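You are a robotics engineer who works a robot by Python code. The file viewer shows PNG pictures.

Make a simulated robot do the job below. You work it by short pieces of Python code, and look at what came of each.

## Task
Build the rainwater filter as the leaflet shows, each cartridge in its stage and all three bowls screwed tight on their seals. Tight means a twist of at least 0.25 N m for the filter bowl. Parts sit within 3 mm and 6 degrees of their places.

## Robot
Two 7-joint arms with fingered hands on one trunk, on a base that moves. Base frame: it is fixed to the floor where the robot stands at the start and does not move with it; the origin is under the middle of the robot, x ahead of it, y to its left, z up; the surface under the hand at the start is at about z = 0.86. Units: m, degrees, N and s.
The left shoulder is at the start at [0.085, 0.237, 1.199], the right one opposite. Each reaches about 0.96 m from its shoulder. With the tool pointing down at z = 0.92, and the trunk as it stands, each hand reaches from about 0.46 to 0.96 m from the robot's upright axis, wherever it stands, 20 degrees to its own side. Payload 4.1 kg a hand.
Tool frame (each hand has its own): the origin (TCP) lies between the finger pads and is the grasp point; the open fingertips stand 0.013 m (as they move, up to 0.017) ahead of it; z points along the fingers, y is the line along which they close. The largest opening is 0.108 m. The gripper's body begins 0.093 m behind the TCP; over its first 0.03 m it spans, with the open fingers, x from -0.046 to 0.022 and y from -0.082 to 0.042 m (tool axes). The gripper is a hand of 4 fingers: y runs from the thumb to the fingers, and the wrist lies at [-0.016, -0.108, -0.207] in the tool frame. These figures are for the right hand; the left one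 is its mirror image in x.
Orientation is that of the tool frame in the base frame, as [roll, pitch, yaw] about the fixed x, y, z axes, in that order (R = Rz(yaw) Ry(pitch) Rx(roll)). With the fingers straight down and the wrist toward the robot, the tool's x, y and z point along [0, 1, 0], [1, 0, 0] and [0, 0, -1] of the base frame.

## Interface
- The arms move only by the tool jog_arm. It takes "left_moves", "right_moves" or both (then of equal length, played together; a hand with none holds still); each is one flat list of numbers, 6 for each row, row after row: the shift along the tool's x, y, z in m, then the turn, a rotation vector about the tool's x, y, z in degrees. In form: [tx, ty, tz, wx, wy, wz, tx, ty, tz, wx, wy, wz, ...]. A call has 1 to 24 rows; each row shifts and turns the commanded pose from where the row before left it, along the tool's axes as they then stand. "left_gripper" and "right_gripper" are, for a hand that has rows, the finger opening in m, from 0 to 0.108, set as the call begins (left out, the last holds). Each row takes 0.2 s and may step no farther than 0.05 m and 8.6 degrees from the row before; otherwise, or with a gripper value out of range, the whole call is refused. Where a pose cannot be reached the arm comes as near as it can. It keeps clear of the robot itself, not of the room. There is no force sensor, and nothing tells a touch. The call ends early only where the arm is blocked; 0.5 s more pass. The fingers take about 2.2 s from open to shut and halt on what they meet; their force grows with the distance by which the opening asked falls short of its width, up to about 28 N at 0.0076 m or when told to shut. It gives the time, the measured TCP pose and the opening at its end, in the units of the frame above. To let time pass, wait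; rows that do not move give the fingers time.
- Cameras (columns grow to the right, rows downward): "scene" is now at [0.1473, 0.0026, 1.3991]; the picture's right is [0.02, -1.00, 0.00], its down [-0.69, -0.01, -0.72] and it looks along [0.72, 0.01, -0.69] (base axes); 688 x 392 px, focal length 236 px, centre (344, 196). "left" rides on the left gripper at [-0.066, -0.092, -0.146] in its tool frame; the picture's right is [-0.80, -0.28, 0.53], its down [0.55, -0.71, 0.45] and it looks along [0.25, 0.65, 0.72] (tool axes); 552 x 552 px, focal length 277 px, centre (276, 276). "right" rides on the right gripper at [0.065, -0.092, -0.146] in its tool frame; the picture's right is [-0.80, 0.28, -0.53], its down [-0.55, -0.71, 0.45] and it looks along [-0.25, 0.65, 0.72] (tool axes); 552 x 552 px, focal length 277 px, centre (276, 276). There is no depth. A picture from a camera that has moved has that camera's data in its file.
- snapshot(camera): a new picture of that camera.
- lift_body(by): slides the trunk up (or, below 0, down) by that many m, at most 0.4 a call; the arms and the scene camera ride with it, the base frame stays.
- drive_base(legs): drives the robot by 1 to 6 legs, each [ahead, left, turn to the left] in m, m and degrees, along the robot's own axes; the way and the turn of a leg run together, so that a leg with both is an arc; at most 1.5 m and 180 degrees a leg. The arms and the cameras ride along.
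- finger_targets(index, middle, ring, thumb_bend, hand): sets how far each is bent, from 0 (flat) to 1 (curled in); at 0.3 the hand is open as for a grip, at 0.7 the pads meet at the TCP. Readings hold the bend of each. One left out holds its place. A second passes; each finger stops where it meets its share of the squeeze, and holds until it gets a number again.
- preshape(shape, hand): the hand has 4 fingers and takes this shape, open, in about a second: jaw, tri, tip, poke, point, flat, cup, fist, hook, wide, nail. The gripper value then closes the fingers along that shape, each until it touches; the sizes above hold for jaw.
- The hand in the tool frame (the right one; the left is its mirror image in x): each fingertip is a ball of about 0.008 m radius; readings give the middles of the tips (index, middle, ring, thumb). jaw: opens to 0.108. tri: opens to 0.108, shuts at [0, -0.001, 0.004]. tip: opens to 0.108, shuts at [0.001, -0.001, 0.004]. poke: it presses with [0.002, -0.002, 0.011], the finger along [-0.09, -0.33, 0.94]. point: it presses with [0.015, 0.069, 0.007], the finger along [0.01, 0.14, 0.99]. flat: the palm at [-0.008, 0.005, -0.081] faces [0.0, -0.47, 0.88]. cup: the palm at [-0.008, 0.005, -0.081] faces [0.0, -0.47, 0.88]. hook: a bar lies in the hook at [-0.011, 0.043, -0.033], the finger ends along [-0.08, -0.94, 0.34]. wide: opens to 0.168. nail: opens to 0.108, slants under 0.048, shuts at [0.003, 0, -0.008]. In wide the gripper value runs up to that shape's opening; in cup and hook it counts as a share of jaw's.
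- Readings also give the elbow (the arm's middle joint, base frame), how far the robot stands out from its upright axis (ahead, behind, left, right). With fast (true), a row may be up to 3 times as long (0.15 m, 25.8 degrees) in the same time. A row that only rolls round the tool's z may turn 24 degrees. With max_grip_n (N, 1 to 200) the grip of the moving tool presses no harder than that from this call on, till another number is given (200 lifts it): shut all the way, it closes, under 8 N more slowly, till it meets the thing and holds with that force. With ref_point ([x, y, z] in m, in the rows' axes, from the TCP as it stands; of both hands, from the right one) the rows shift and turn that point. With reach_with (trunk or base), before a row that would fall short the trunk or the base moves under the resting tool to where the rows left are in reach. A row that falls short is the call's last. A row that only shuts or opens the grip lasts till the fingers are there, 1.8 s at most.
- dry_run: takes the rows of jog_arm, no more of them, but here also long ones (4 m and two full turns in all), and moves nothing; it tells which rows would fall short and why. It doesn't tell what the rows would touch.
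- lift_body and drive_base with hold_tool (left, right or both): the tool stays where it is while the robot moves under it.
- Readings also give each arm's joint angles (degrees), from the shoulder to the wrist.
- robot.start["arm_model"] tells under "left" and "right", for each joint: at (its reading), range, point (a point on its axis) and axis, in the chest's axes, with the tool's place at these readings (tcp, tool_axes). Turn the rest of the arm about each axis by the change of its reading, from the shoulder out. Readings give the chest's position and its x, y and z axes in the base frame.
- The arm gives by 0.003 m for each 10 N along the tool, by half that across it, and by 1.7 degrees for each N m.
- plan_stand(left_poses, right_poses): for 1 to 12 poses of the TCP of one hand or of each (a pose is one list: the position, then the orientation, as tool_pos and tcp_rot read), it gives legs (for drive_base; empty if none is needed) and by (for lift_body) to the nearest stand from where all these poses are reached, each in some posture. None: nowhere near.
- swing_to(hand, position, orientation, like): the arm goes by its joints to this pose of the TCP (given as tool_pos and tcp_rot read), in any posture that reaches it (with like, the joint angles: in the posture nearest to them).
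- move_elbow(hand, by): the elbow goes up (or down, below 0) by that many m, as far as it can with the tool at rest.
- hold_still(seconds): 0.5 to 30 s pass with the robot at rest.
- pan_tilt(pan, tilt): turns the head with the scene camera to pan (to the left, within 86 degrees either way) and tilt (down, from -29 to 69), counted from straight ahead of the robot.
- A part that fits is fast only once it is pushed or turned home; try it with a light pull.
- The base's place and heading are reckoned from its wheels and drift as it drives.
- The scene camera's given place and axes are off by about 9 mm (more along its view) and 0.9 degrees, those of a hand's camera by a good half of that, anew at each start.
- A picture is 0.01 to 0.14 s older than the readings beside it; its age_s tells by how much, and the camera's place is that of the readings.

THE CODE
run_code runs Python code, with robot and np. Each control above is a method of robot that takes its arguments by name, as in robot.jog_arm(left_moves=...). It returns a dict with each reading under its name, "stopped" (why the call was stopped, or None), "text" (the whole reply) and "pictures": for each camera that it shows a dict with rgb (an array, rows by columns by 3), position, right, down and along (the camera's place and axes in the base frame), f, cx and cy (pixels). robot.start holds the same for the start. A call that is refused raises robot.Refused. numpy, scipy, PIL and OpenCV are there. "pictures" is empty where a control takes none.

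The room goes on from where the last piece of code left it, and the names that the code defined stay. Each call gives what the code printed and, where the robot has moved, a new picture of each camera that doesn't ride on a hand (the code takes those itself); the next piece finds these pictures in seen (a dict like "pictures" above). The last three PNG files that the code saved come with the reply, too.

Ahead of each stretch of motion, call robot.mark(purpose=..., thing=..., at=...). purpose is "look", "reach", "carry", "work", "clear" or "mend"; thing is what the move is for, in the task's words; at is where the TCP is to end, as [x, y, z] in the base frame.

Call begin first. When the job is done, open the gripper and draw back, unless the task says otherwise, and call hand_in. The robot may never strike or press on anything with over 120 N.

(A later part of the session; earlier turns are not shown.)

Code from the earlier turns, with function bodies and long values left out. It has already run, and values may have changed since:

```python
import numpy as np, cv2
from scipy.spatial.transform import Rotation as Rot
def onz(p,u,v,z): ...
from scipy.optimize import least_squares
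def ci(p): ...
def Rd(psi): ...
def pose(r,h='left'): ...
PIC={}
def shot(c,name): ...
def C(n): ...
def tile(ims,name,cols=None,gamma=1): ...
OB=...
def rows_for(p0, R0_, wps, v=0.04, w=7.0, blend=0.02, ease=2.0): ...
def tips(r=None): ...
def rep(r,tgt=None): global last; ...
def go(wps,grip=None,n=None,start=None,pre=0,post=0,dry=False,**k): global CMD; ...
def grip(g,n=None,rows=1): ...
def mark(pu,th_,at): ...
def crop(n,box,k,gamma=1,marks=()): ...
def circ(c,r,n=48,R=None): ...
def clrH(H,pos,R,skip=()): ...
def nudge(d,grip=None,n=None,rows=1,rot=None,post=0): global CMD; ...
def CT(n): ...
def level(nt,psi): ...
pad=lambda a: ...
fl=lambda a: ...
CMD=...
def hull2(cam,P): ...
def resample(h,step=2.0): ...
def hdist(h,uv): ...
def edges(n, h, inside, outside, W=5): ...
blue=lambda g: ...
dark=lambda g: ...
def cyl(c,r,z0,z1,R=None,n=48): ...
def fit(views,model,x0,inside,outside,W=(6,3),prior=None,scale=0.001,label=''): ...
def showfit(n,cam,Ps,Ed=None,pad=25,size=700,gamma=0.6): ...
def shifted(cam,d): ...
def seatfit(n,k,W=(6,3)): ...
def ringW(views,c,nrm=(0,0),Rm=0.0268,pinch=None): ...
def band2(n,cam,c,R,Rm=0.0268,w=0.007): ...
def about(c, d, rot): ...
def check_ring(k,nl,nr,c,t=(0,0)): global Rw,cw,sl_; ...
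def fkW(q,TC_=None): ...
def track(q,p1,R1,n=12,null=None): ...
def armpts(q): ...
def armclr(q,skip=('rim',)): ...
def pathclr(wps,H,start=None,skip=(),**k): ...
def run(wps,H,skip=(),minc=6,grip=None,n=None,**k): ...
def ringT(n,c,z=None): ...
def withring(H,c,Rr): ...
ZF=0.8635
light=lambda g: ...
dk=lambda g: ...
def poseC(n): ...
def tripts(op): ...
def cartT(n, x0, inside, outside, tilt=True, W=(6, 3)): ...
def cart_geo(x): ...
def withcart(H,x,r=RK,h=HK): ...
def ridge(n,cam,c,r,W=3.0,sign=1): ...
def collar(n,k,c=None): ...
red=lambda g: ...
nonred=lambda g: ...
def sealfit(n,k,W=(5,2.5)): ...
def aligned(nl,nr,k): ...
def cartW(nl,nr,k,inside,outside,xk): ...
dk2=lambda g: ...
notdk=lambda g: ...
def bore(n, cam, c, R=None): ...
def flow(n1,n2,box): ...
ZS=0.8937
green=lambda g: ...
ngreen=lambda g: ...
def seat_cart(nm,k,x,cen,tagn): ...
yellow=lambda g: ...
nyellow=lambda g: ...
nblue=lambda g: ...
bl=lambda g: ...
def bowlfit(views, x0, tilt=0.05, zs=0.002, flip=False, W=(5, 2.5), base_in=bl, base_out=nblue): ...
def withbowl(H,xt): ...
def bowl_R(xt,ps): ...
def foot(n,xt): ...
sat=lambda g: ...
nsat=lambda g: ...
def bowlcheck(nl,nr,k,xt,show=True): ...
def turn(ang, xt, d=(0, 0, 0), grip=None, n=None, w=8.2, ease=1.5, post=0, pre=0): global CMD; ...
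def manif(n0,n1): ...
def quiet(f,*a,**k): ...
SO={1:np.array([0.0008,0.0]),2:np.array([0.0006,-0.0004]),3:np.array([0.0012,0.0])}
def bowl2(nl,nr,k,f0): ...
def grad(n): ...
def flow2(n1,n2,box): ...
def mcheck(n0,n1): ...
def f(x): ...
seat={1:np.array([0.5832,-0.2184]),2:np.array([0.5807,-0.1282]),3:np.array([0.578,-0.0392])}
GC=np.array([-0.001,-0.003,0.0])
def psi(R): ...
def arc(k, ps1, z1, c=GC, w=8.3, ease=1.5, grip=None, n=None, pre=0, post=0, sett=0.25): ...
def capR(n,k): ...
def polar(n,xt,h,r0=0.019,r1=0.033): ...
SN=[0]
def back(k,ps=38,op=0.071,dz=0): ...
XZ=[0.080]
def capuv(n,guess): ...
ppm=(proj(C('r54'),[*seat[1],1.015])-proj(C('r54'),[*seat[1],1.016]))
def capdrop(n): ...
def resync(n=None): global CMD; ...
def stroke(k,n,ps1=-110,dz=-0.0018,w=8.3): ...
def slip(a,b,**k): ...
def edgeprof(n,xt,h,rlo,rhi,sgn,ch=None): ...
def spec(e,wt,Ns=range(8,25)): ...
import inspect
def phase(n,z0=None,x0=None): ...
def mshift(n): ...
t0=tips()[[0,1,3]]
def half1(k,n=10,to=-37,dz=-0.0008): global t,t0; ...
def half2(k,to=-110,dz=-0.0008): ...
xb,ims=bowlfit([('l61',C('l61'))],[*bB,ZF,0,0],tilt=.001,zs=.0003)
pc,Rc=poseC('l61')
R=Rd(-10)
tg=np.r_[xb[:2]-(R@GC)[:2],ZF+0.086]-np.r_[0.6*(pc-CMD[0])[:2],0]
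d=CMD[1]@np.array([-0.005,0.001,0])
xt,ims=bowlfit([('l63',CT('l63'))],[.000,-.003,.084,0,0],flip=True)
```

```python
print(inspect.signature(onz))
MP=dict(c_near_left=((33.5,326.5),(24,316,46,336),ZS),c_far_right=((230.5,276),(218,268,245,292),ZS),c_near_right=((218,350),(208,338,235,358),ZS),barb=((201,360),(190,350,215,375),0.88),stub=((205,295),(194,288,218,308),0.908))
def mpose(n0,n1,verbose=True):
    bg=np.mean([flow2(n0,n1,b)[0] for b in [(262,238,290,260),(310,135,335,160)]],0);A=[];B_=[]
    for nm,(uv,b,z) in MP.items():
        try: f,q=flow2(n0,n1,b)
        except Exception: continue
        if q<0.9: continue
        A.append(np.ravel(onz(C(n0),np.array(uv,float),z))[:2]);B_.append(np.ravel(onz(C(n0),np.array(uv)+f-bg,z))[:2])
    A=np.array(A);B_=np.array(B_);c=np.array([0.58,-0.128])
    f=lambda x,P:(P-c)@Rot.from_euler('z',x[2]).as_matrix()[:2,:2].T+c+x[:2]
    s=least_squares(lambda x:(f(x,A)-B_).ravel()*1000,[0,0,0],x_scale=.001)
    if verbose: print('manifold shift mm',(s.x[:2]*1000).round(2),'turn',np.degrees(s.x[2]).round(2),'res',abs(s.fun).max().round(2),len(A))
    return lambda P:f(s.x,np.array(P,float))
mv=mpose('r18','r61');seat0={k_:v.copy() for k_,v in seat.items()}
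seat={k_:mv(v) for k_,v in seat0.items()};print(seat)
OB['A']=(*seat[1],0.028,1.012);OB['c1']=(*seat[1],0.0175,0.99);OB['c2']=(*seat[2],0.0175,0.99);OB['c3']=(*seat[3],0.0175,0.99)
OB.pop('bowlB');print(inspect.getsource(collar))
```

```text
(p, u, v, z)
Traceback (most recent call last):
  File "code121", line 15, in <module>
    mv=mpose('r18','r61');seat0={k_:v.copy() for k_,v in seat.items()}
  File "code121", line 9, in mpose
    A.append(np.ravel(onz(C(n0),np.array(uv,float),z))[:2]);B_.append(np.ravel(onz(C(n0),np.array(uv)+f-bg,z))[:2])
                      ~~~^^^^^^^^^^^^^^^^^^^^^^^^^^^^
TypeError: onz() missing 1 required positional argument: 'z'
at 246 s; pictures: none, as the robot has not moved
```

```python
def mpose(n0,n1,verbose=True):
    bg=np.mean([flow2(n0,n1,b)[0] for b in [(262,238,290,260),(310,135,335,160)]],0);A=[];B_=[]
    for nm,(uv,b,z) in MP.items():
        try: f,q=flow2(n0,n1,b)
        except Exception: continue
        if q<0.9: continue
        A.append(np.ravel(onz(C(n0),*uv,z))[:2]);B_.append(np.ravel(onz(C(n0),*(np.array(uv)+f-bg),z))[:2])
    A=np.array(A);B_=np.array(B_);c=np.array([0.58,-0.128])
    f=lambda x,P:(P-c)@Rot.from_euler('z',x[2]).as_matrix()[:2,:2].T+c+x[:2]
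    s=least_squares(lambda x:(f(x,A)-B_).ravel()*1000,[0,0,0],x_scale=.001)
    if verbose: print('manifold shift mm',(s.x[:2]*1000).round(2),'turn',np.degrees(s.x[2]).round(2),'res',abs(s.fun).max().round(2),len(A))
    return lambda P:f(s.x,np.array(P,float))
mv=mpose('r18','r61');seat0={k_:v.copy() for k_,v in seat.items()}
seat={k_:mv(v) for k_,v in seat0.items()};print(seat)
OB['A']=(*seat[1],0.028,1.012);OB['c1']=(*seat[1],0.0175,0.99);OB['c2']=(*seat[2],0.0175,0.99);OB['c3']=(*seat[3],0.0175,0.99)
OB.pop('bowlB',None)
xtB=xt.copy();XZ[0]=xt[2];Hc=withbowl(tripts(0.048),xt)
def held(k,zf,ps,xt):
    R=bowl_R(xt,ps);return np.r_[seat[k],zf]-R@xt[:3],R
p0=CMD[0].copy()
wps=[(p0+[0,0,0.05],CMD[1]),(np.array([0.68,0.29,1.07]),Rd(-10)),(np.array([0.60,0.12,1.10]),Rd(-8)),(np.array([0.582,-0.06,1.10]),Rd(-3)),held(2,1.005,0,xt)]
print(pathclr(wps,Hc,skip=('rim',),v=[0.025,0.04,0.045,0.045,0.03]))
rows=rows_for(*CMD,wps,v=[0.025,0.04,0.045,0.045,0.03]);print(len(rows),robot.dry_run(left_moves=fl(rows[:24]))['text'])
for ps in range(-120,41,20):
    R=Rd(ps);p=np.r_[seat[2]-(R@GC)[:2],0.983];print(ps,clrH(tripts(0.069),p,R,('c2',)),clrH(tripts(0.069),p+[0,0,0.012],R,('c2',)))
```

```text
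manifold shift mm [-1.99 -0.94] turn -0.75 res 0.29 5
{1: array([ 0.58  , -0.2194]), 2: array([ 0.5787, -0.1291]), 3: array([ 0.5772, -0.0401])}
rows 17 hand (2, 'c2', array([ 0.581, -0.125,  1.09 ])) arm (106, 'bowlC', array([0.716, 0.312, 0.955])) q [107.  23. -99. 111.  61. -74. 119.]
2
17 every row is in reach
left fingertips at the last pose, as now bent (base frame): [[0.661, 0.35, 1.085], [0.661, 0.331, 1.085], [0.698, 0.311, 1.153], [0.727, 0.335, 1.085]]
-120 (12, 'A') (12, 'A')
-100 (8, 'A') (8, 'A')
-80 (8, 'A') (8, 'A')
-60 (13, 'A') (13, 'A')
-40 (25, 'A') (25, 'A')
-20 (39, 'A') (40, 'A')
0 (47, 'c3') (55, 'A')
20 (42, 'c3') (49, 'c3')
40 (33, 'c3') (34, 'c3')
at 246 s; pictures: scene
```

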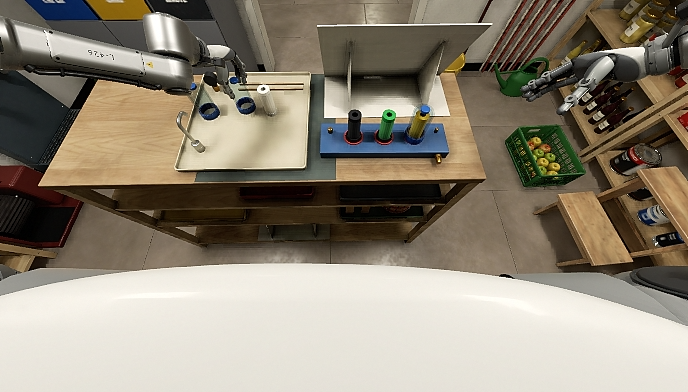

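```python
mark('carry','bowl',held(2,0.910,20,xt)[0])
go(wps,start=CMD,v=[0.025,0.04,0.045,0.045,0.03]);shot('left','l64');shot('right','r64')
xt,ims=bowlfit([('l64',CT('l64'))],xtB,flip=True,base_in=sat,base_out=nsat,W=(3,2),zs=0.0005)
print('foot',foot('l64',xt),seat[2]);pc,Rc=poseC('l64');ax=-Rc@Rot.from_rotvec([xt[3],xt[4],0]).as_matrix()[:,2];print('axis',ax)
tile([crop('l64',(230,270,390,430),4.4,0.7,marks=[(circ(np.r_[seat[2],0.99],0.0175,30),'red')]),crop('r64',(0,180,160,340),4.4,0.6)],'o1.png')
```

```text
t 249.8 stop None p [ 0.5797 -0.1274  1.087 ] rpy [179.6   0.5  89.6] grip 0.048 q [105.7, 23.7, -98.9, 112.4, 59.7, -75.0, 119.2] elb [0.463 0.215 1.421] err [-1.   1.3 -1.9] [ 0.02 -0.27 -0.4 ]
bowl [ 0.0007 -0.0023  0.0837] [0.1 0.9] [77, 60] 0.29
foot [ 0.5769 -0.1261  1.004 ] [ 0.5787 -0.1291]
axis [-0.0058 -0.0098  0.9999]
at 250 s; pictures: scene, o1.png
```

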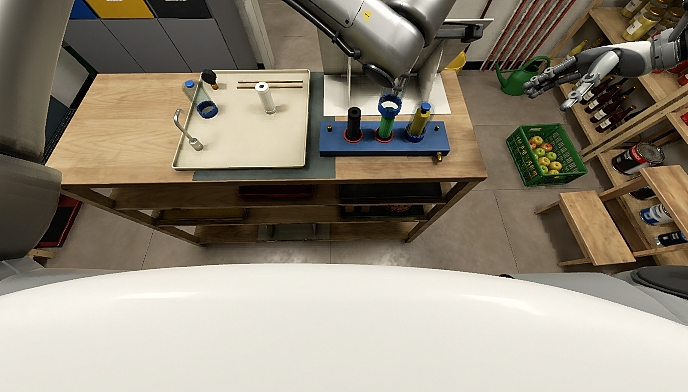

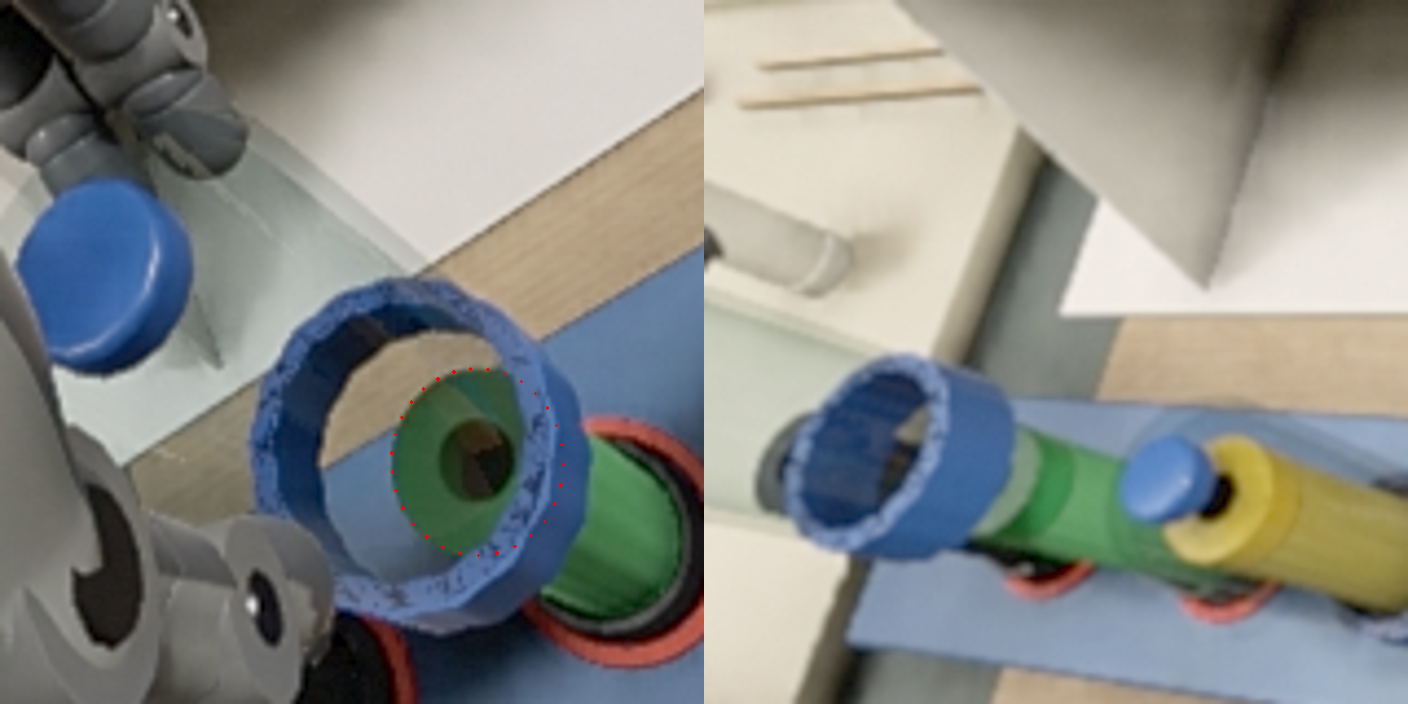

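```python
f_=foot('l64',xt);e=np.r_[seat[2]-f_[:2],0]
pA,RA=held(2,0.996,2,xt);pB,RB_=held(2,0.922,22,xt)
e1=(CMD[0]+CMD[1]@xt[:3]+e)[:2]-seat[2];print(e1)
wps=[(pA+np.r_[e1,0],RA),(pB+np.r_[0.5*e1,0],RB_)]
rows=rows_for(*CMD,wps,v=[0.008,0.018]);print(len(rows),robot.dry_run(left_moves=fl(rows[:24]))['text'])
go(wps,start=CMD,v=[0.008,0.018]);shot('left','l65');shot('right','r65')
xt,f_=bowlcheck('l65','r65',2,xt)
```

```text
[ 0.0017 -0.0028]
8 every row is in reach
left fingertips at the last pose, as now bent (base frame): [[0.659, 0.339, 1.001], [0.666, 0.321, 1.001], [0.703, 0.315, 1.076], [0.725, 0.349, 1.002]]
t 251.9 stop None p [ 0.5788 -0.1277  1.0038] rpy [179.6   1.1 112. ] grip 0.048 q [99.9, 13.7, -102.4, 103.7, 62.4, -84.4, 139.1] elb [0.47  0.164 1.357] err [-2.5  1.4 -1.9] [-0.02 -0.36  0.01]
bowl [-0.0001 -0.003   0.0836] [0.3 0.8] [53, 52] 0.33
foot [ 0.5771 -0.1284  0.9199] by reading [ 0.5772 -0.1301  0.9202] tilt [-0.2 -0.2]
at 252 s; pictures: scene, o.png
```

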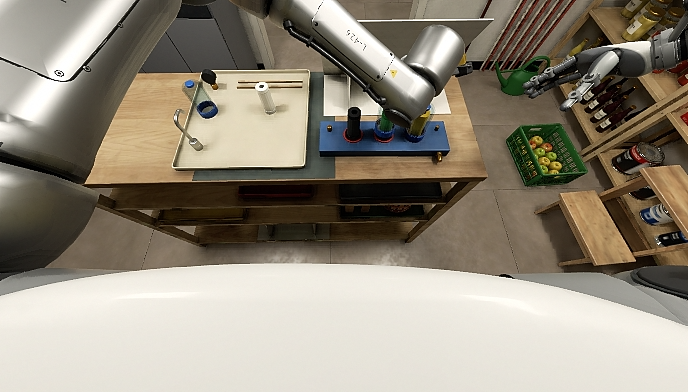

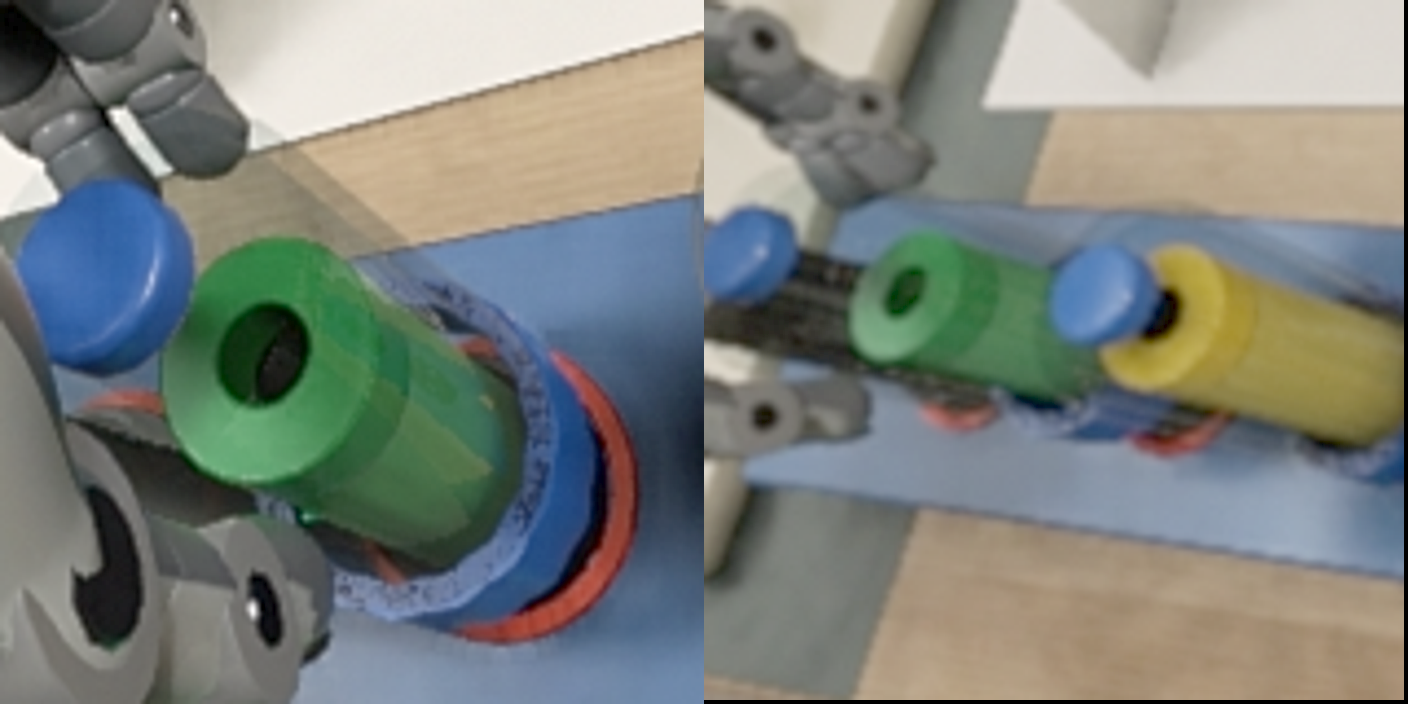

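```python
a=sealfit('l65',2);a64=sealfit('l64',2)
green=lambda g:(g[:,1]>g[:,0]*1.35)&(g[:,1]>g[:,2]*1.25)
print('seal-SO',a-SO[2],a64-SO[2],'foot',f_,'off mm',((f_[:2]-a+SO[2])*1000).round(2))
xt0=xt.copy()
for x0 in (xtB,xt):
    x_,im=bowlfit([('l65',CT('l65'))],x0,flip=True,base_in=sat,base_out=nsat,W=(3,2),zs=0.0005);print(foot('l65',x_))
tile([im[0],crop('l65',(250,290,390,430),5,0.7,marks=[(circ(np.r_[a-SO[2],0.99],0.0175,40),'red'),(circ(np.r_[a,ZS+0.0015],0.0288,60),'yellow')])],'o1.png')
```

```text
seal l65 2 [ 0.5779 -0.1282] [55] med 0.44
seal l64 2 [ 0.5791 -0.1287] [61] med 0.19
seal-SO [ 0.5773 -0.1278] [ 0.5785 -0.1283] foot [ 0.5771 -0.1284  0.9199] off mm [-0.24 -0.63]
bowl [ 0.     -0.003   0.0839] [0.4 0.7] [54, 52] 0.3
[ 0.577  -0.1283  0.9196]
bowl [-0.0001 -0.003   0.0837] [0.4 0.8] [54, 51] 0.34
[ 0.577  -0.1284  0.9198]
at 252 s; pictures: o1.png
```

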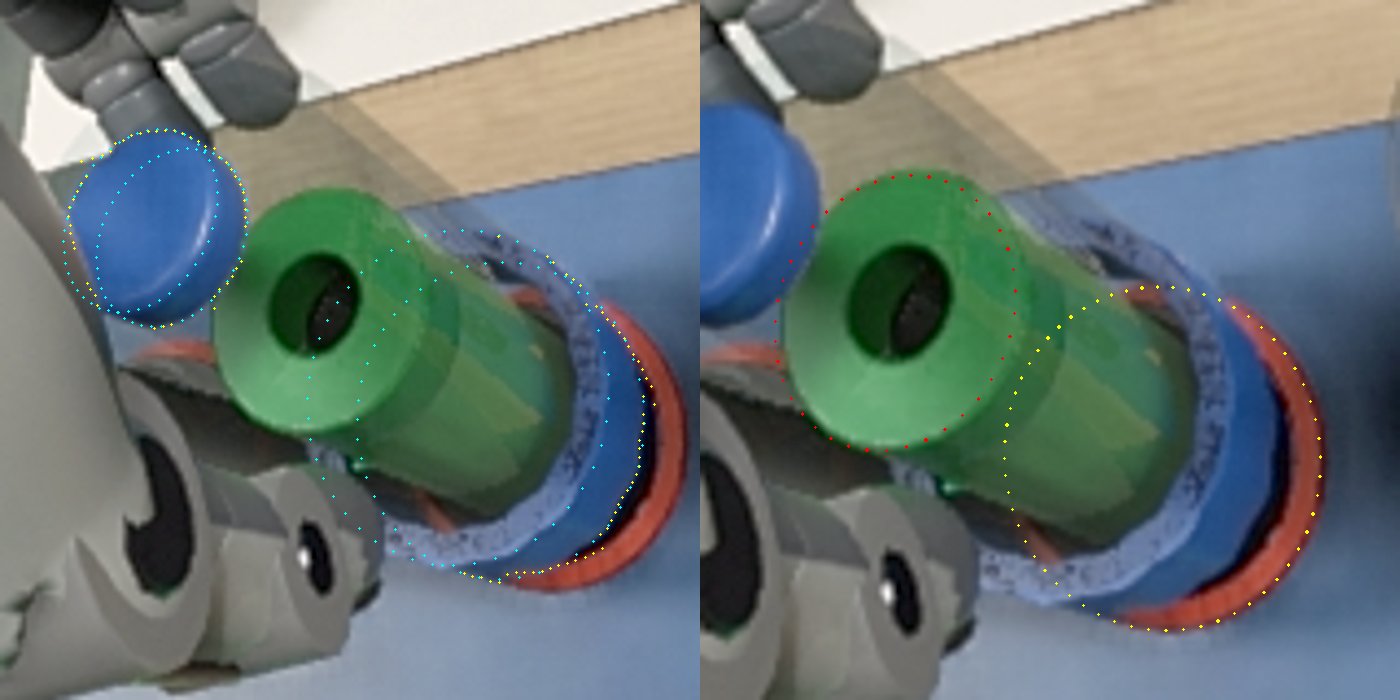

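```python
nudge(np.array([0.0003,0.0006,-0.0125]),rows=3);shot('left','l66');shot('right','r66')
xt,f_=bowlcheck('l66','r66',2,xt);a=sealfit('l66',2);print('off mm',((f_[:2]-a+SO[2])*1000).round(2))
# test the first stroke
p,R=CMD;c=p+R@xt[:3];wps=[]
for t_ in np.linspace(0,1,33)[1:]:
    Q=Rot.from_euler('z',-130*t_,degrees=True).as_matrix();wps.append((c+Q@(p-c),Q@R))
rows=rows_for(p,R,wps,w=8.2,ease=1.5,blend=0);print(len(rows),robot.dry_run(left_moves=fl(rows[:24]))['text'])
```

```text
t 253.0 stop None p [ 0.5811 -0.1282  0.9952] rpy [179.7   1.3 111.9] grip 0.0479 q [98.9, 13.2, -103.0, 102.7, 61.3, -83.8, 138.9] elb [0.469 0.163 1.347] err [-0.5  0.3  2. ] [-0.24 -0.34 -0.09]
moved [ 2.3 -0.5 -8.6] tips [-0.0093  0.0288  0.0031  0.0038 -0.0368  0.0029]
bowl [ 0.001  -0.0039  0.0835] [0.6 1.5] [51, 60] 0.3
foot [ 0.5782 -0.1293  0.9113] by reading [ 0.5783 -0.1303  0.9117] tilt [0.3 0.3]
seal l66 2 [ 0.579  -0.1287] [46] med 0.26
off mm [-0.2  -1.02]
18 every row is in reach
left fingertips at the last pose, as now bent (base frame): [[0.713, 0.368, 0.989], [0.696, 0.375, 0.989], [0.666, 0.35, 1.063], [0.677, 0.311, 0.99]]
at 253 s; pictures: scene, o.png
```

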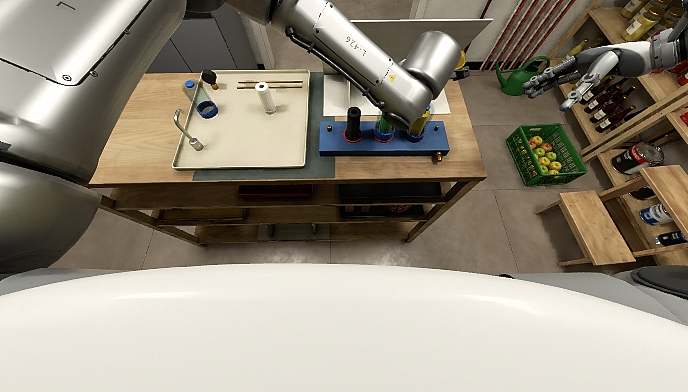

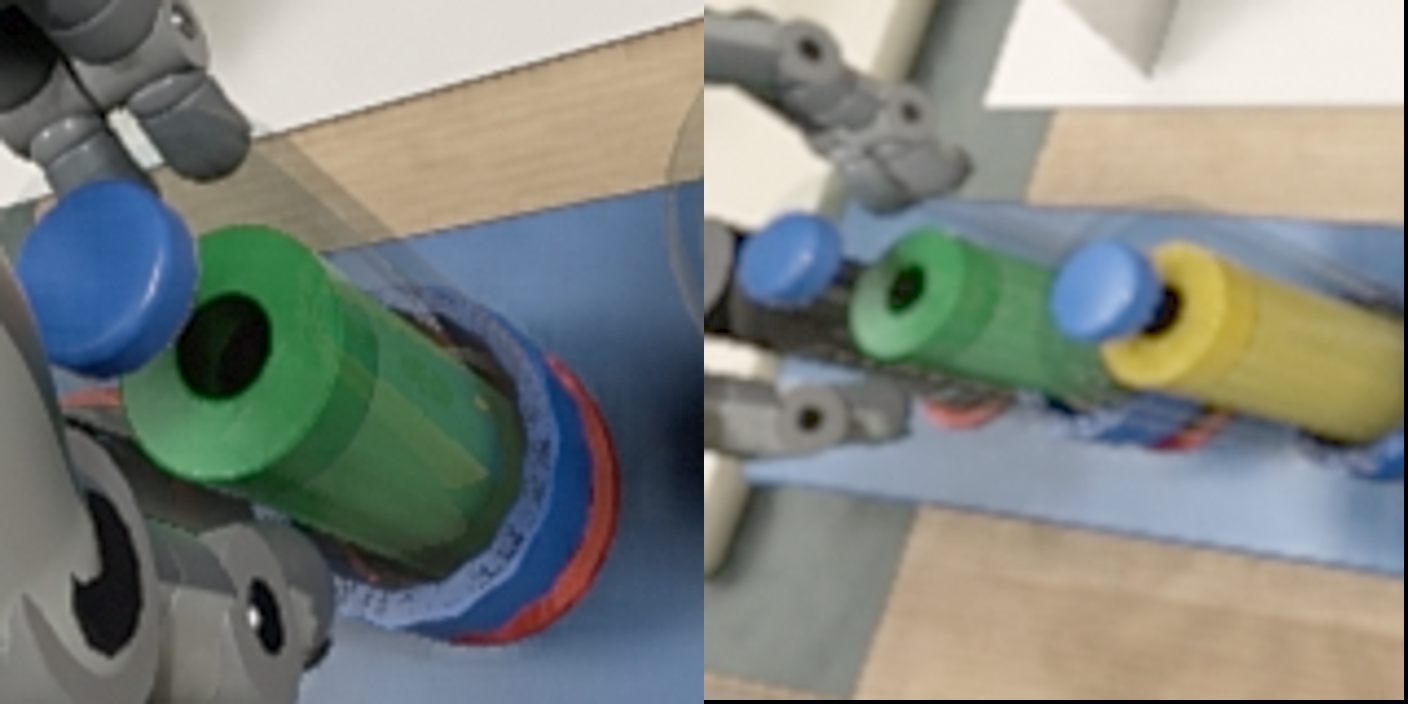

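```python
def simstroke(q,k,ps0,ps1,z,step=12):
    q=np.array(q,float);p0,R0_,_,_=fkW(q);off=p0-np.r_[seat[k]-(Rd(ps0)@GC)[:2],z]
    for ps in np.linspace(ps0,ps1,int(abs(ps1-ps0)/step)+1):
        R=Rd(ps);q=track(q,np.r_[seat[k]-(R@GC)[:2],z]+off,R,6);P=fkW(q)[2];print(round(ps),q.round(),'elb',P[3].round(3))
    return q
simstroke([91.7,-4.7,-92.6,75.6,63.3,-96.3,135.7],1,35,-110,0.98,24);print()
simstroke(last['left_joint angles'],2,22,-110,0.995)
print([(n,round(psi(PIC[n]['pose'][1])),PIC[n]['read']['left_joint angles'],round(PIC[n]['read']['left_elbow'][2],3)) for n in PIC if n[0]=='k' and n[-2]!='r'])
print([j['range'] for j in robot.start['arm_model']['left']['joints']] if 'joints' in robot.start['arm_model']['left'] else robot.start['arm_model']['left'])
```

```text
35 [ 92.  -5. -93.  75.  63. -96. 136.] elb [0.437 0.065 1.269]
11 [ 92.   2. -96.  87.  55. -84. 122.] elb [0.456 0.107 1.284]
-13 [ 92.   9. -99.  93.  48. -68. 106.] elb [0.468 0.147 1.295]
-38 [  92.   14. -101.   94.   46.  -50.   86.] elb [0.474 0.178 1.305]
-62 [  96.   16. -106.   92.   56.  -29.   60.] elb [0.474 0.184 1.331]
-86 [ 100.   13. -106.   85.  106.  -21.   -3.] elb [0.468 0.16  1.356]
-110 [ 89.  10. -85.  70. 117. -49. -46.] elb [0.47  0.161 1.282]

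22 [  99.   13. -103.  102.   63.  -84.  137.] elb [0.469 0.158 1.347]
10 [  99.   16. -105.  105.   57.  -78.  130.] elb [0.471 0.177 1.353]
-2 [  99.   19. -106.  107.   51.  -70.  122.] elb [0.473 0.197 1.357]
-14 [  99.   21. -108.  109.   46.  -62.  114.] elb [0.474 0.217 1.36 ]
-26 [  98.   24. -109.  109.   42.  -53.  105.] elb [0.474 0.234 1.362]
-38 [  99.   26. -111.  108.   40.  -43.   95.] elb [0.473 0.247 1.366]
-50 [ 100.   27. -113.  106.   40.  -32.   85.] elb [0.471 0.253 1.375]
-62 [ 102.   27. -117.  104.   43.  -20.   74.] elb [0.469 0.247 1.391]
-74 [ 107.   24. -124.  100.   47.   -5.   65.] elb [0.463 0.224 1.415]
-86 [ 112.   20. -133.   96.   47.   11.   61.] elb [0.455 0.19  1.435]
-98 [ 114.   16. -139.   89.   43.   25.   59.] elb [0.451 0.163 1.438]
-110 [ 114.   12. -143.   82.   38.   37.   56.] elb [0.449 0.143 1.43 ]
[('k1a', 38, [93.5, -4.6, -92.3, 75.7, 66.2, -97.5, 138.3], 1.284), ('k1b', -110, [88.8, 11.1, -84.1, 71.7, 116.1, -48.7, -45.3], 1.294), ('k2c', 38, [96.6, -4.4, -94.4, 76.0, 70.2, -95.3, 139.3], 1.295), ('k3a', 38, [96.6, -4.4, -94.4, 76.1, 70.2, -95.2, 139.2], 1.295), ('k3b', -110, [89.2, 11.6, -83.9, 72.4, 116.1, -48.7, -44.3], 1.29), ('k4c', 38, [97.6, -4.6, -96.1, 76.0, 71.7, -93.8, 139.7], 1.3), ('k5a', 38, [97.6, -4.6, -96.1, 76.0, 71.6, -93.8, 139.7], 1.3), ('k5b', -110, [114.4, 0.3, -145.6, 68.8, 43.8, 42.2, 62.4], 1.397), ('k6c', 38, [98.5, -4.3, -96.6, 76.7, 72.8, -93.1, 140.5], 1.305), ('k7a', 38, [98.5, -4.3, -96.7, 76.7, 72.7, -93.0, 140.5], 1.305), ('k7b', -110, [114.3, 0.0, -145.9, 68.4, 43.6, 42.1, 62.5], 1.396), ('k8c', 38, [97.3, -4.7, -97.3, 76.5, 71.7, -92.9, 141.2], 1.308), ('k90', 38, [86.5, -5.4, -85.9, 74.9, 57.2, -103.9, 135.1], 1.239), ('k9a', 38, [87.1, -6.0, -86.9, 73.4, 58.0, -102.6, 134.9], 1.244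), ('k9b', -110, [87.0, 10.4, -81.8, 70.6, 113.9, -51.0, -45.2], 1.277), ('k10c', 35, [91.7, -4.7, -92.6, 75.6, 63.3, -96.3, 135.7], 1.276), ('k110', 35, [91.7, -4.7, -92.6, 75.6, 63.3, -96.3, 135.7], 1.276), ('k11a', 35, [91.7, -4.6, -92.7, 75.8, 63.2, -96.2, 135.6], 1.276), ('k11m', -37, [91.6, 13.5, -101.5, 94.5, 44.1, -50.7, 86.9], 1.312), ('k11b', -110, [86.9, 10.4, -83.7, 70.8, 114.8, -48.6, -45.8], 1.284), ('k12c', 35, [92.8, -4.5, -94.4, 76.2, 64.9, -94.7, 137.1], 1.286), ('k130', 35, [92.8, -4.5, -94.4, 76.2, 64.9, -94.7, 137.1], 1.286), ('k13a', 35, [92.8, -4.6, -94.4, 76.2, 64.9, -94.8, 137.1], 1.286), ('k13m', -36, [93.3, 13.4, -103.8, 94.5, 44.4, -49.3, 89.3], 1.321), ('k13b', -54, [95.4, 15.7, -106.8, 93.2, 48.3, -33.6, 72.6], 1.336)]
{'at': [44.46, 65.03, -15.61, 128.96, 62.41, -101.09, 53.73], 'range': [[-66.0, 170.0], [-23.0, 147.0], [-147.0, 147.0], [2.0, 144.0], [-164.0, 164.0], [-115.0, 115.0], [-172.0, 172.0]], 'point': [[0.0652, 0.1647, 0.0007], [0.0804, 0.2365, 0.0068], [0.1345, 0.3341, -0.0204], [0.2868, 0.5515, -0.0692], [0.3512, 0.4822, -0.0126], [0.4705, 0.3432, 0.1326], [0.5039, 0.3433, 0.0889]], 'axis': [[0.0012, -0.9551, -0.2963], [0.7111, -0.2075, 0.6718], [-0.4711, -0.8499, 0.2361], [0.3114, -0.4107, -0.857], [-0.3455, 0.7911, -0.5047], [-0.6404, -0.5919, -0.4894], [-0.6067, -0.001, 0.795]], 'slides': [False, False, False, False, False, False, False], 'tcp': [0.58, 0.3272, -0.0737], 'tool_axes': [[-0.0009, 1.0, 0.0006], [1.0, 0.0009, 0.0061], [0.0061, 0.0006, -1.0]]}
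at 253 s; pictures: none, as the robot has not moved
```

```python
mark('work','bowl',np.r_[seat[2],0.982])
ref2='r66'
turn(-128,xt,d=(0,0,-0.0005));shot('left','l67');shot('right','r67')
xt,f_=bowlcheck('l67','r67',2,xt);a=sealfit('l67',2);print('off mm',((f_[:2]-a+SO[2])*1000).round(2));mpose('r61','r67');print(tips())
```

```text
t 257.1 stop None p [ 0.5786 -0.1336  0.9949] rpy [-179.9    0.5  -15.9] grip 0.0474 q [112.4, 15.4, -139.2, 84.1, 32.9, 32.2, 62.0] elb [0.452 0.164 1.429] err [1.  0.4 2.2] [ 0.05 -0.48  0.1 ]
bowl [ 0.0003 -0.0025  0.0835] [0.1 1.2] [48, 45] 0.4
foot [ 0.5788 -0.1309  0.9087] by reading [ 0.5789 -0.131   0.9114] tilt [-0.  -0.6]
seal l67 2 [ 0.5796 -0.1316] [29] med 0.18
off mm [-0.22  0.29]
manifold shift mm [ 0.06 -0.  ] turn -0.03 res 0.14 5
[[-0.009   0.0303  0.0039]
 [ 0.008   0.0288  0.0054]
 [ 0.0271 -0.0042 -0.0714]
 [ 0.0033 -0.0359  0.0028]]
at 257 s; pictures: scene, o.png
```

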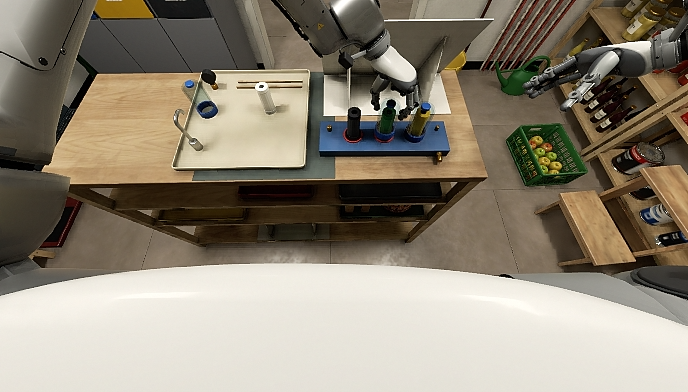

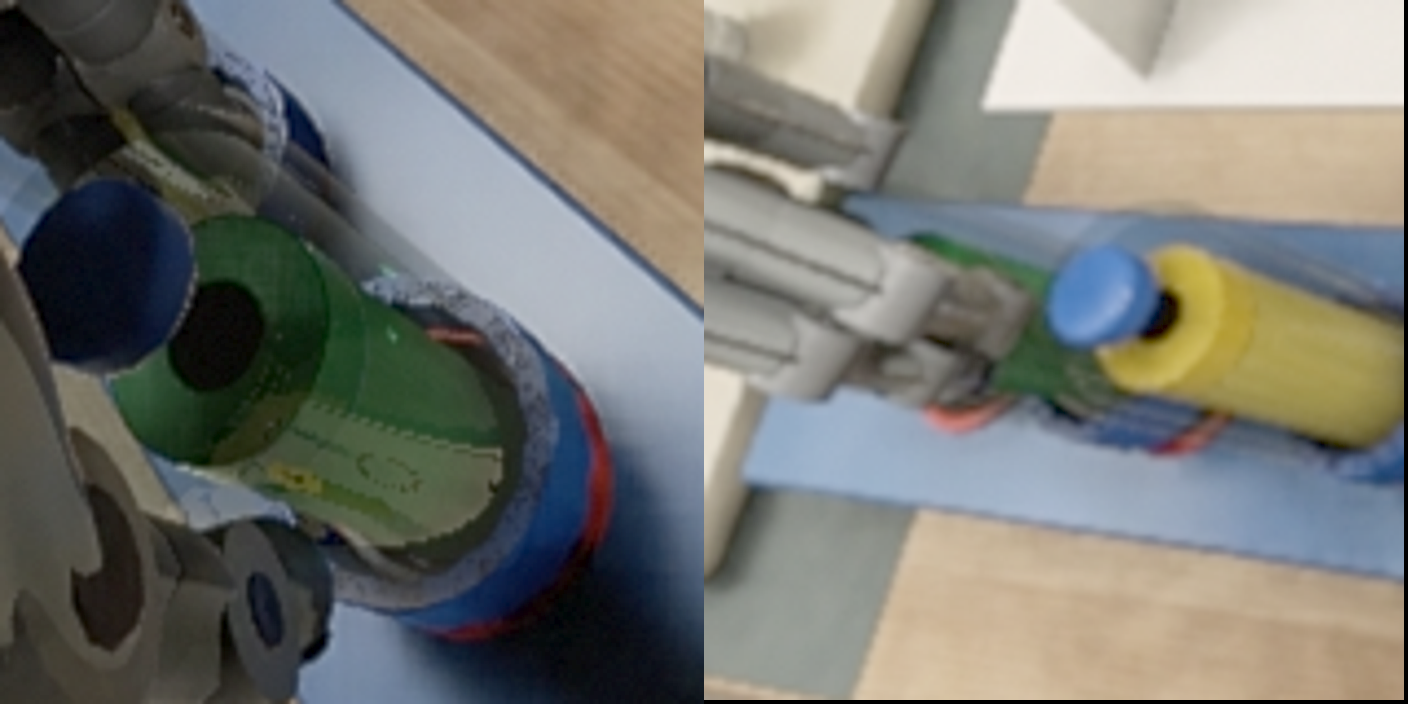

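```python
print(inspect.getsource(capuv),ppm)
def back(k,ps=35,op=0.070,dz=0):
    SN[0]+=1;t='k%d'%SN[0]
    arc(k,ps,CMD[0][2]+dz,grip=op,pre=3);shot('left',t+'c');shot('right',t+'rc')
    return t
def capz(n,k):
    # height of the cap from the observer camera, the bowl held on its axis
    cam=C(n);x,Ed=quiet(fit,[(n,cam)],lambda x:cyl([x[0],seat[k][1]],0.0114,x[1]+0.1055,x[1]+0.1122),[seat[k][0],CZ[0]],lambda g:g[:,2]>g[:,0]*1.6+5,lambda g:g[:,2]<g[:,0]*1.3+3,W=(4,2.5));CZ[0]=x[1]
    return round(x[1],4),round((x[0]-seat[k][0])*1000,1),len(Ed[0][1])
CZ=[0.910];print(capz('r66',2))
t=back(2,ps=35,dz=0.001);print(capz(t+'rc',2))
tile([crop(t+'c',(230,270,390,430),4.4,0.7),crop(t+'rc',(20,230,160,370),5,0.55)],'o.png')
```

```text
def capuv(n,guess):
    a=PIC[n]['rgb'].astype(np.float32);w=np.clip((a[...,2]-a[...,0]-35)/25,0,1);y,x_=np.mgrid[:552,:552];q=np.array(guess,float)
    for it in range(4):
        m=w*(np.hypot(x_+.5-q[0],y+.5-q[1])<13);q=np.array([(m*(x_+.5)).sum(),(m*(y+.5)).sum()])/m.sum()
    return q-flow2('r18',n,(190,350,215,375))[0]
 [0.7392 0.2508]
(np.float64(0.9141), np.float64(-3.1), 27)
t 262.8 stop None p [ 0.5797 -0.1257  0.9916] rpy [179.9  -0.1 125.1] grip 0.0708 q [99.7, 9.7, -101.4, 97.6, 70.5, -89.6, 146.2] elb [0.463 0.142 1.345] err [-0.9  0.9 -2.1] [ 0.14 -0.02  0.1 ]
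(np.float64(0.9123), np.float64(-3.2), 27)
at 263 s; pictures: scene, o.png
```

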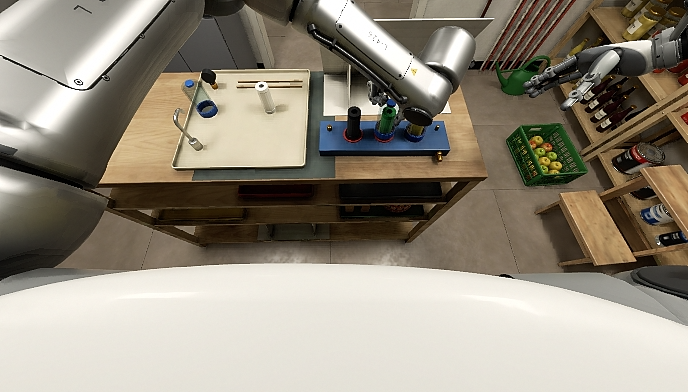

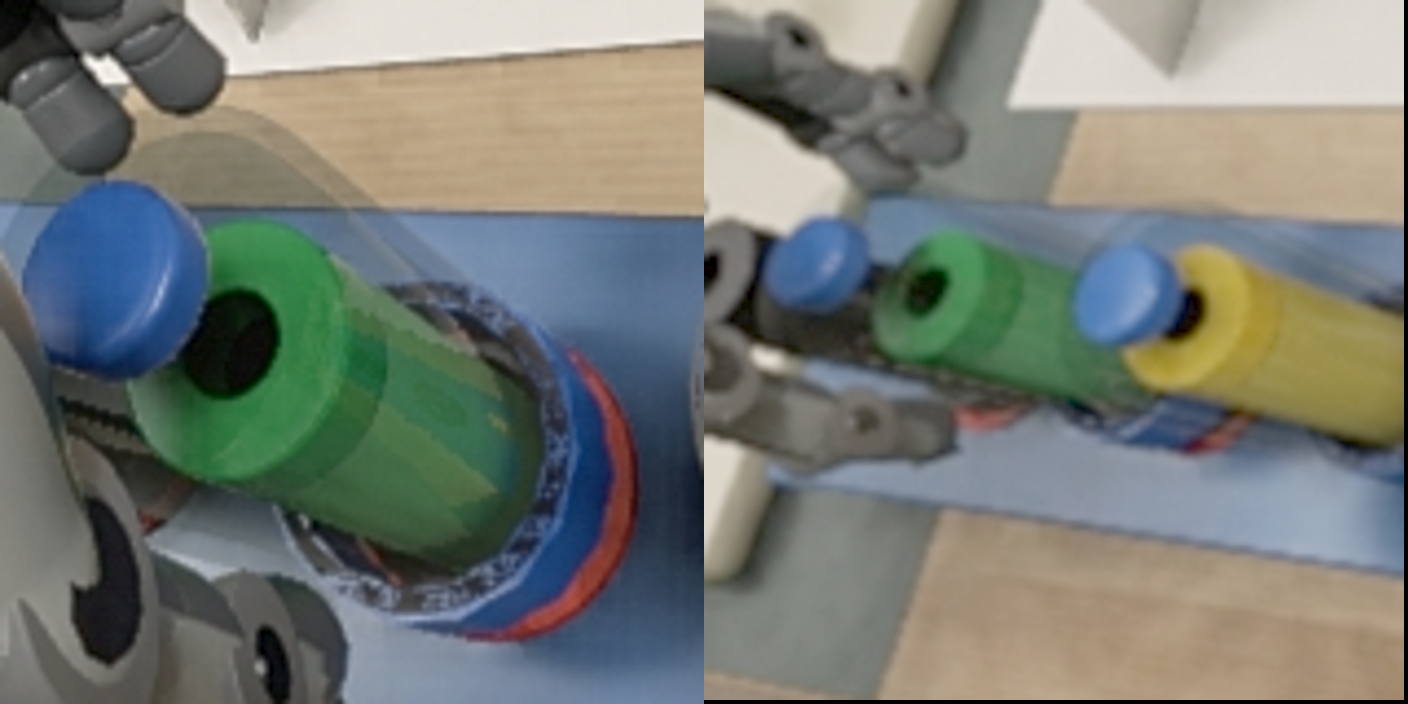

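```python
GC=np.array([0.0005,-0.003,0.0]);arc.__defaults__=(GC,)+arc.__defaults__[1:]
TURN={2:128.0,3:0.0};MREF=['r61']
def mdisp(n):
    f=mpose(MREF[0],n,False);P=np.array([[0.58,-0.28],[0.58,0.03]]);return float(np.linalg.norm(f(P)-P,axis=1).max()*1000)
def errs():
    p,R=pose(last);return (CMD[1].T@(p-CMD[0])*1000).round(1),round(float(np.degrees(Rot.from_matrix(R@CMD[1].T).as_rotvec())[2]),2)
def close(k,n=10):
    global t,t0
    SN[0]+=1;t='k%d'%SN[0]
    shot('left',t+'0');resync(t+'0');quiet(grip,0.0,n=n);shot('left',t+'a');shot('right',t+'ra');t0=tips()[[0,1,3]]
def piece(k,to,tag,prev,**kw):
    da=psi(CMD[1])-to;quiet(arc,k,to,CMD[0][2]-da/360*0.004-kw.pop('extra',0),**kw);shot('left',t+tag);shot('right',t+'r'+tag);TURN[k]+=da
    e,y=errs();m=mdisp(t+'r'+tag)
    try: s=slip(t+prev,t+tag)
    except Exception as ex: s=None
    print(t+tag,'turned',round(TURN[k]),'stop',last['stopped'],'err tool',e,'yaw',y,'slip',s and [float(v) for v in s],'tips',((tips()[[0,1,3]]-t0)*1000).round(1).tolist(),'manifold',round(m,1),'q',last['left_joint angles'])
    return last['stopped'] is None and y<0.45 and abs(e[0])<4.5 and m<1.2
def reset(k,ps=35):
    tb=quiet(back,k,ps=ps);xt_,f_=quiet(bowlcheck,tb+'c',tb+'rc',k,np.array([0.0,-0.003,XZ[0],0,0]),False);XZ[0]=xt_[2]
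    print(tb,'back: cap',capz(tb+'rc',k),'in tool',xt_[:3],'elbow',last['left_elbow'][2],last['stopped']);return tb
XZ[0]=0.082
for i in range(3):
    close(2)
    if not piece(2,-106,'b','a'): print('STOP');break
    tb=reset(2)
tile([crop(tb+'c',(230,270,390,430),4.4,0.7),crop(tb+'rc',(20,230,160,370),5,0.55)],'o.png')
```

```text
k15b turned 269 stop None err tool [ 3.1  2.  -1.7] yaw -0.3 slip [-2.3, 0.25, 0.26] tips [[-0.3, 0.0, -0.4], [0.0, 0.0, 0.0], [-0.5, 1.6, 0.9]] manifold 0.6 q [111.6, 15.8, -138.5, 84.4, 32.6, 31.1, 60.6]
k16 back: cap (np.float64(0.9121), np.float64(-3.3), 26) in tool [-0.0008 -0.0037  0.0822] elbow 1.3408 None
k17b turned 410 stop None err tool [2.  1.8 0.8] yaw -0.3 slip [-2.2, 0.32, 0.25] tips [[-1.5, 0.1, 0.3], [-0.4, -1.9, -0.6], [0.1, 1.0, -0.1]] manifold 0.1 q [111.8, 15.0, -139.4, 83.6, 33.5, 32.2, 60.6]
k18 back: cap (np.float64(0.9103), np.float64(-3.2), 26) in tool [-0.0002 -0.0042  0.083 ] elbow 1.3432 None
k19b turned 551 stop None err tool [-0.9  1.3 -0.5] yaw -0.3 slip [-1.9, 0.25, 0.16] tips [[-1.5, 0.7, 0.7], [0.0, 0.0, 0.0], [0.1, 1.9, 0.2]] manifold 0.2 q [111.4, 15.6, -138.7, 84.2, 32.9, 31.4, 60.5]
k20 back: cap (np.float64(0.9091), np.float64(-3.5), 26) in tool [ 0.0004 -0.0035  0.083 ] elbow 1.3416 None
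at 298 s; pictures: scene, o.png
```

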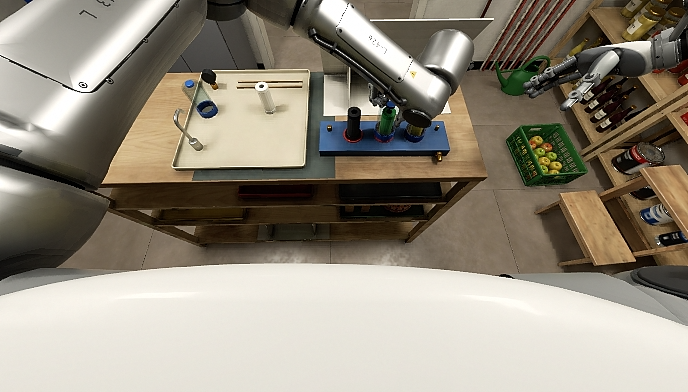

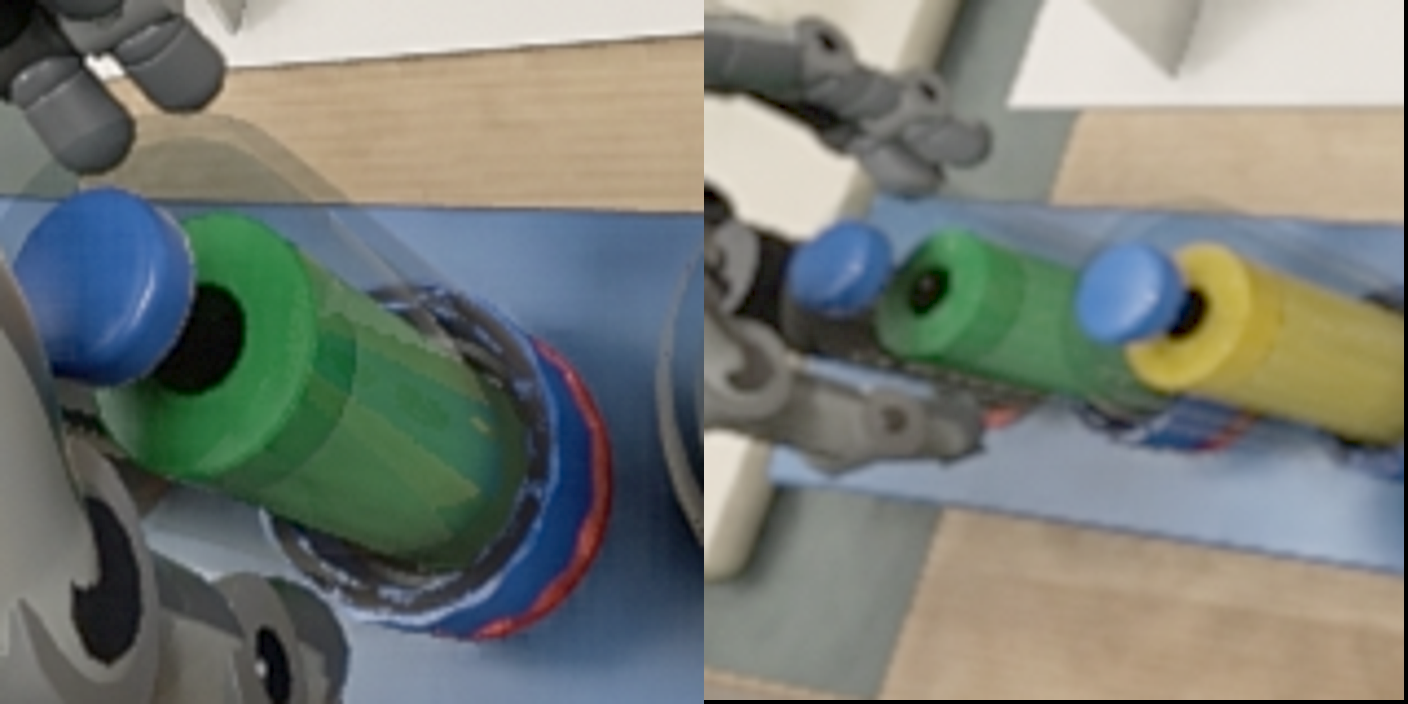

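```python
for i in range(3):
    close(2)
    if not piece(2,-106,'b','a'): print('STOP');break
    tb=reset(2)
tile([crop(tb+'c',(230,270,390,430),4.4,0.7),crop(tb+'rc',(20,230,160,370),5,0.55)],'o.png')
```

```text
k21b turned 692 stop None err tool [ 0.2  0.9 -1.6] yaw -0.4 slip [3.9, 0.15, 0.18] tips [[-0.6, 0.0, 1.5], [0.6, 1.1, 0.2], [-0.8, 1.2, -1.3]] manifold 0.3 q [111.7, 15.1, -139.4, 84.6, 34.4, 31.1, 59.2]
k22 back: cap (np.float64(0.9084), np.float64(-3.2), 26) in tool [ 0.0007 -0.0035  0.0845] elbow 1.3352 None
k23b turned 833 stop None err tool [ 0.4  1.3 -0.6] yaw -0.2 slip [1.2, 0.28, 0.2] tips [[0.4, 1.4, 0.4], [-0.2, 0.7, 1.0], [0.0, 0.0, 0.0]] manifold 0.3 q [112.0, 15.0, -139.4, 84.8, 34.4, 30.8, 59.5]
k24 back: cap (np.float64(0.9066), np.float64(-3.7), 26) in tool [-0.0001 -0.0041  0.0845] elbow 1.3302 None
k25b turned 975 stop None err tool [ 1.3 -0.3 -0.3] yaw 0.0 slip [-5.3, 0.25, 0.06] tips [[0.0, 0.1, 2.0], [-0.3, 0.7, -0.9], [-1.6, 0.9, -0.3]] manifold 0.2 q [111.9, 14.5, -140.2, 84.5, 36.5, 31.6, 58.0]
k26 back: cap (np.float64(0.9034), np.float64(-2.2), 26) in tool [-0.0008 -0.003   0.0826] elbow 1.329 None
at 334 s; pictures: scene, o.png
```

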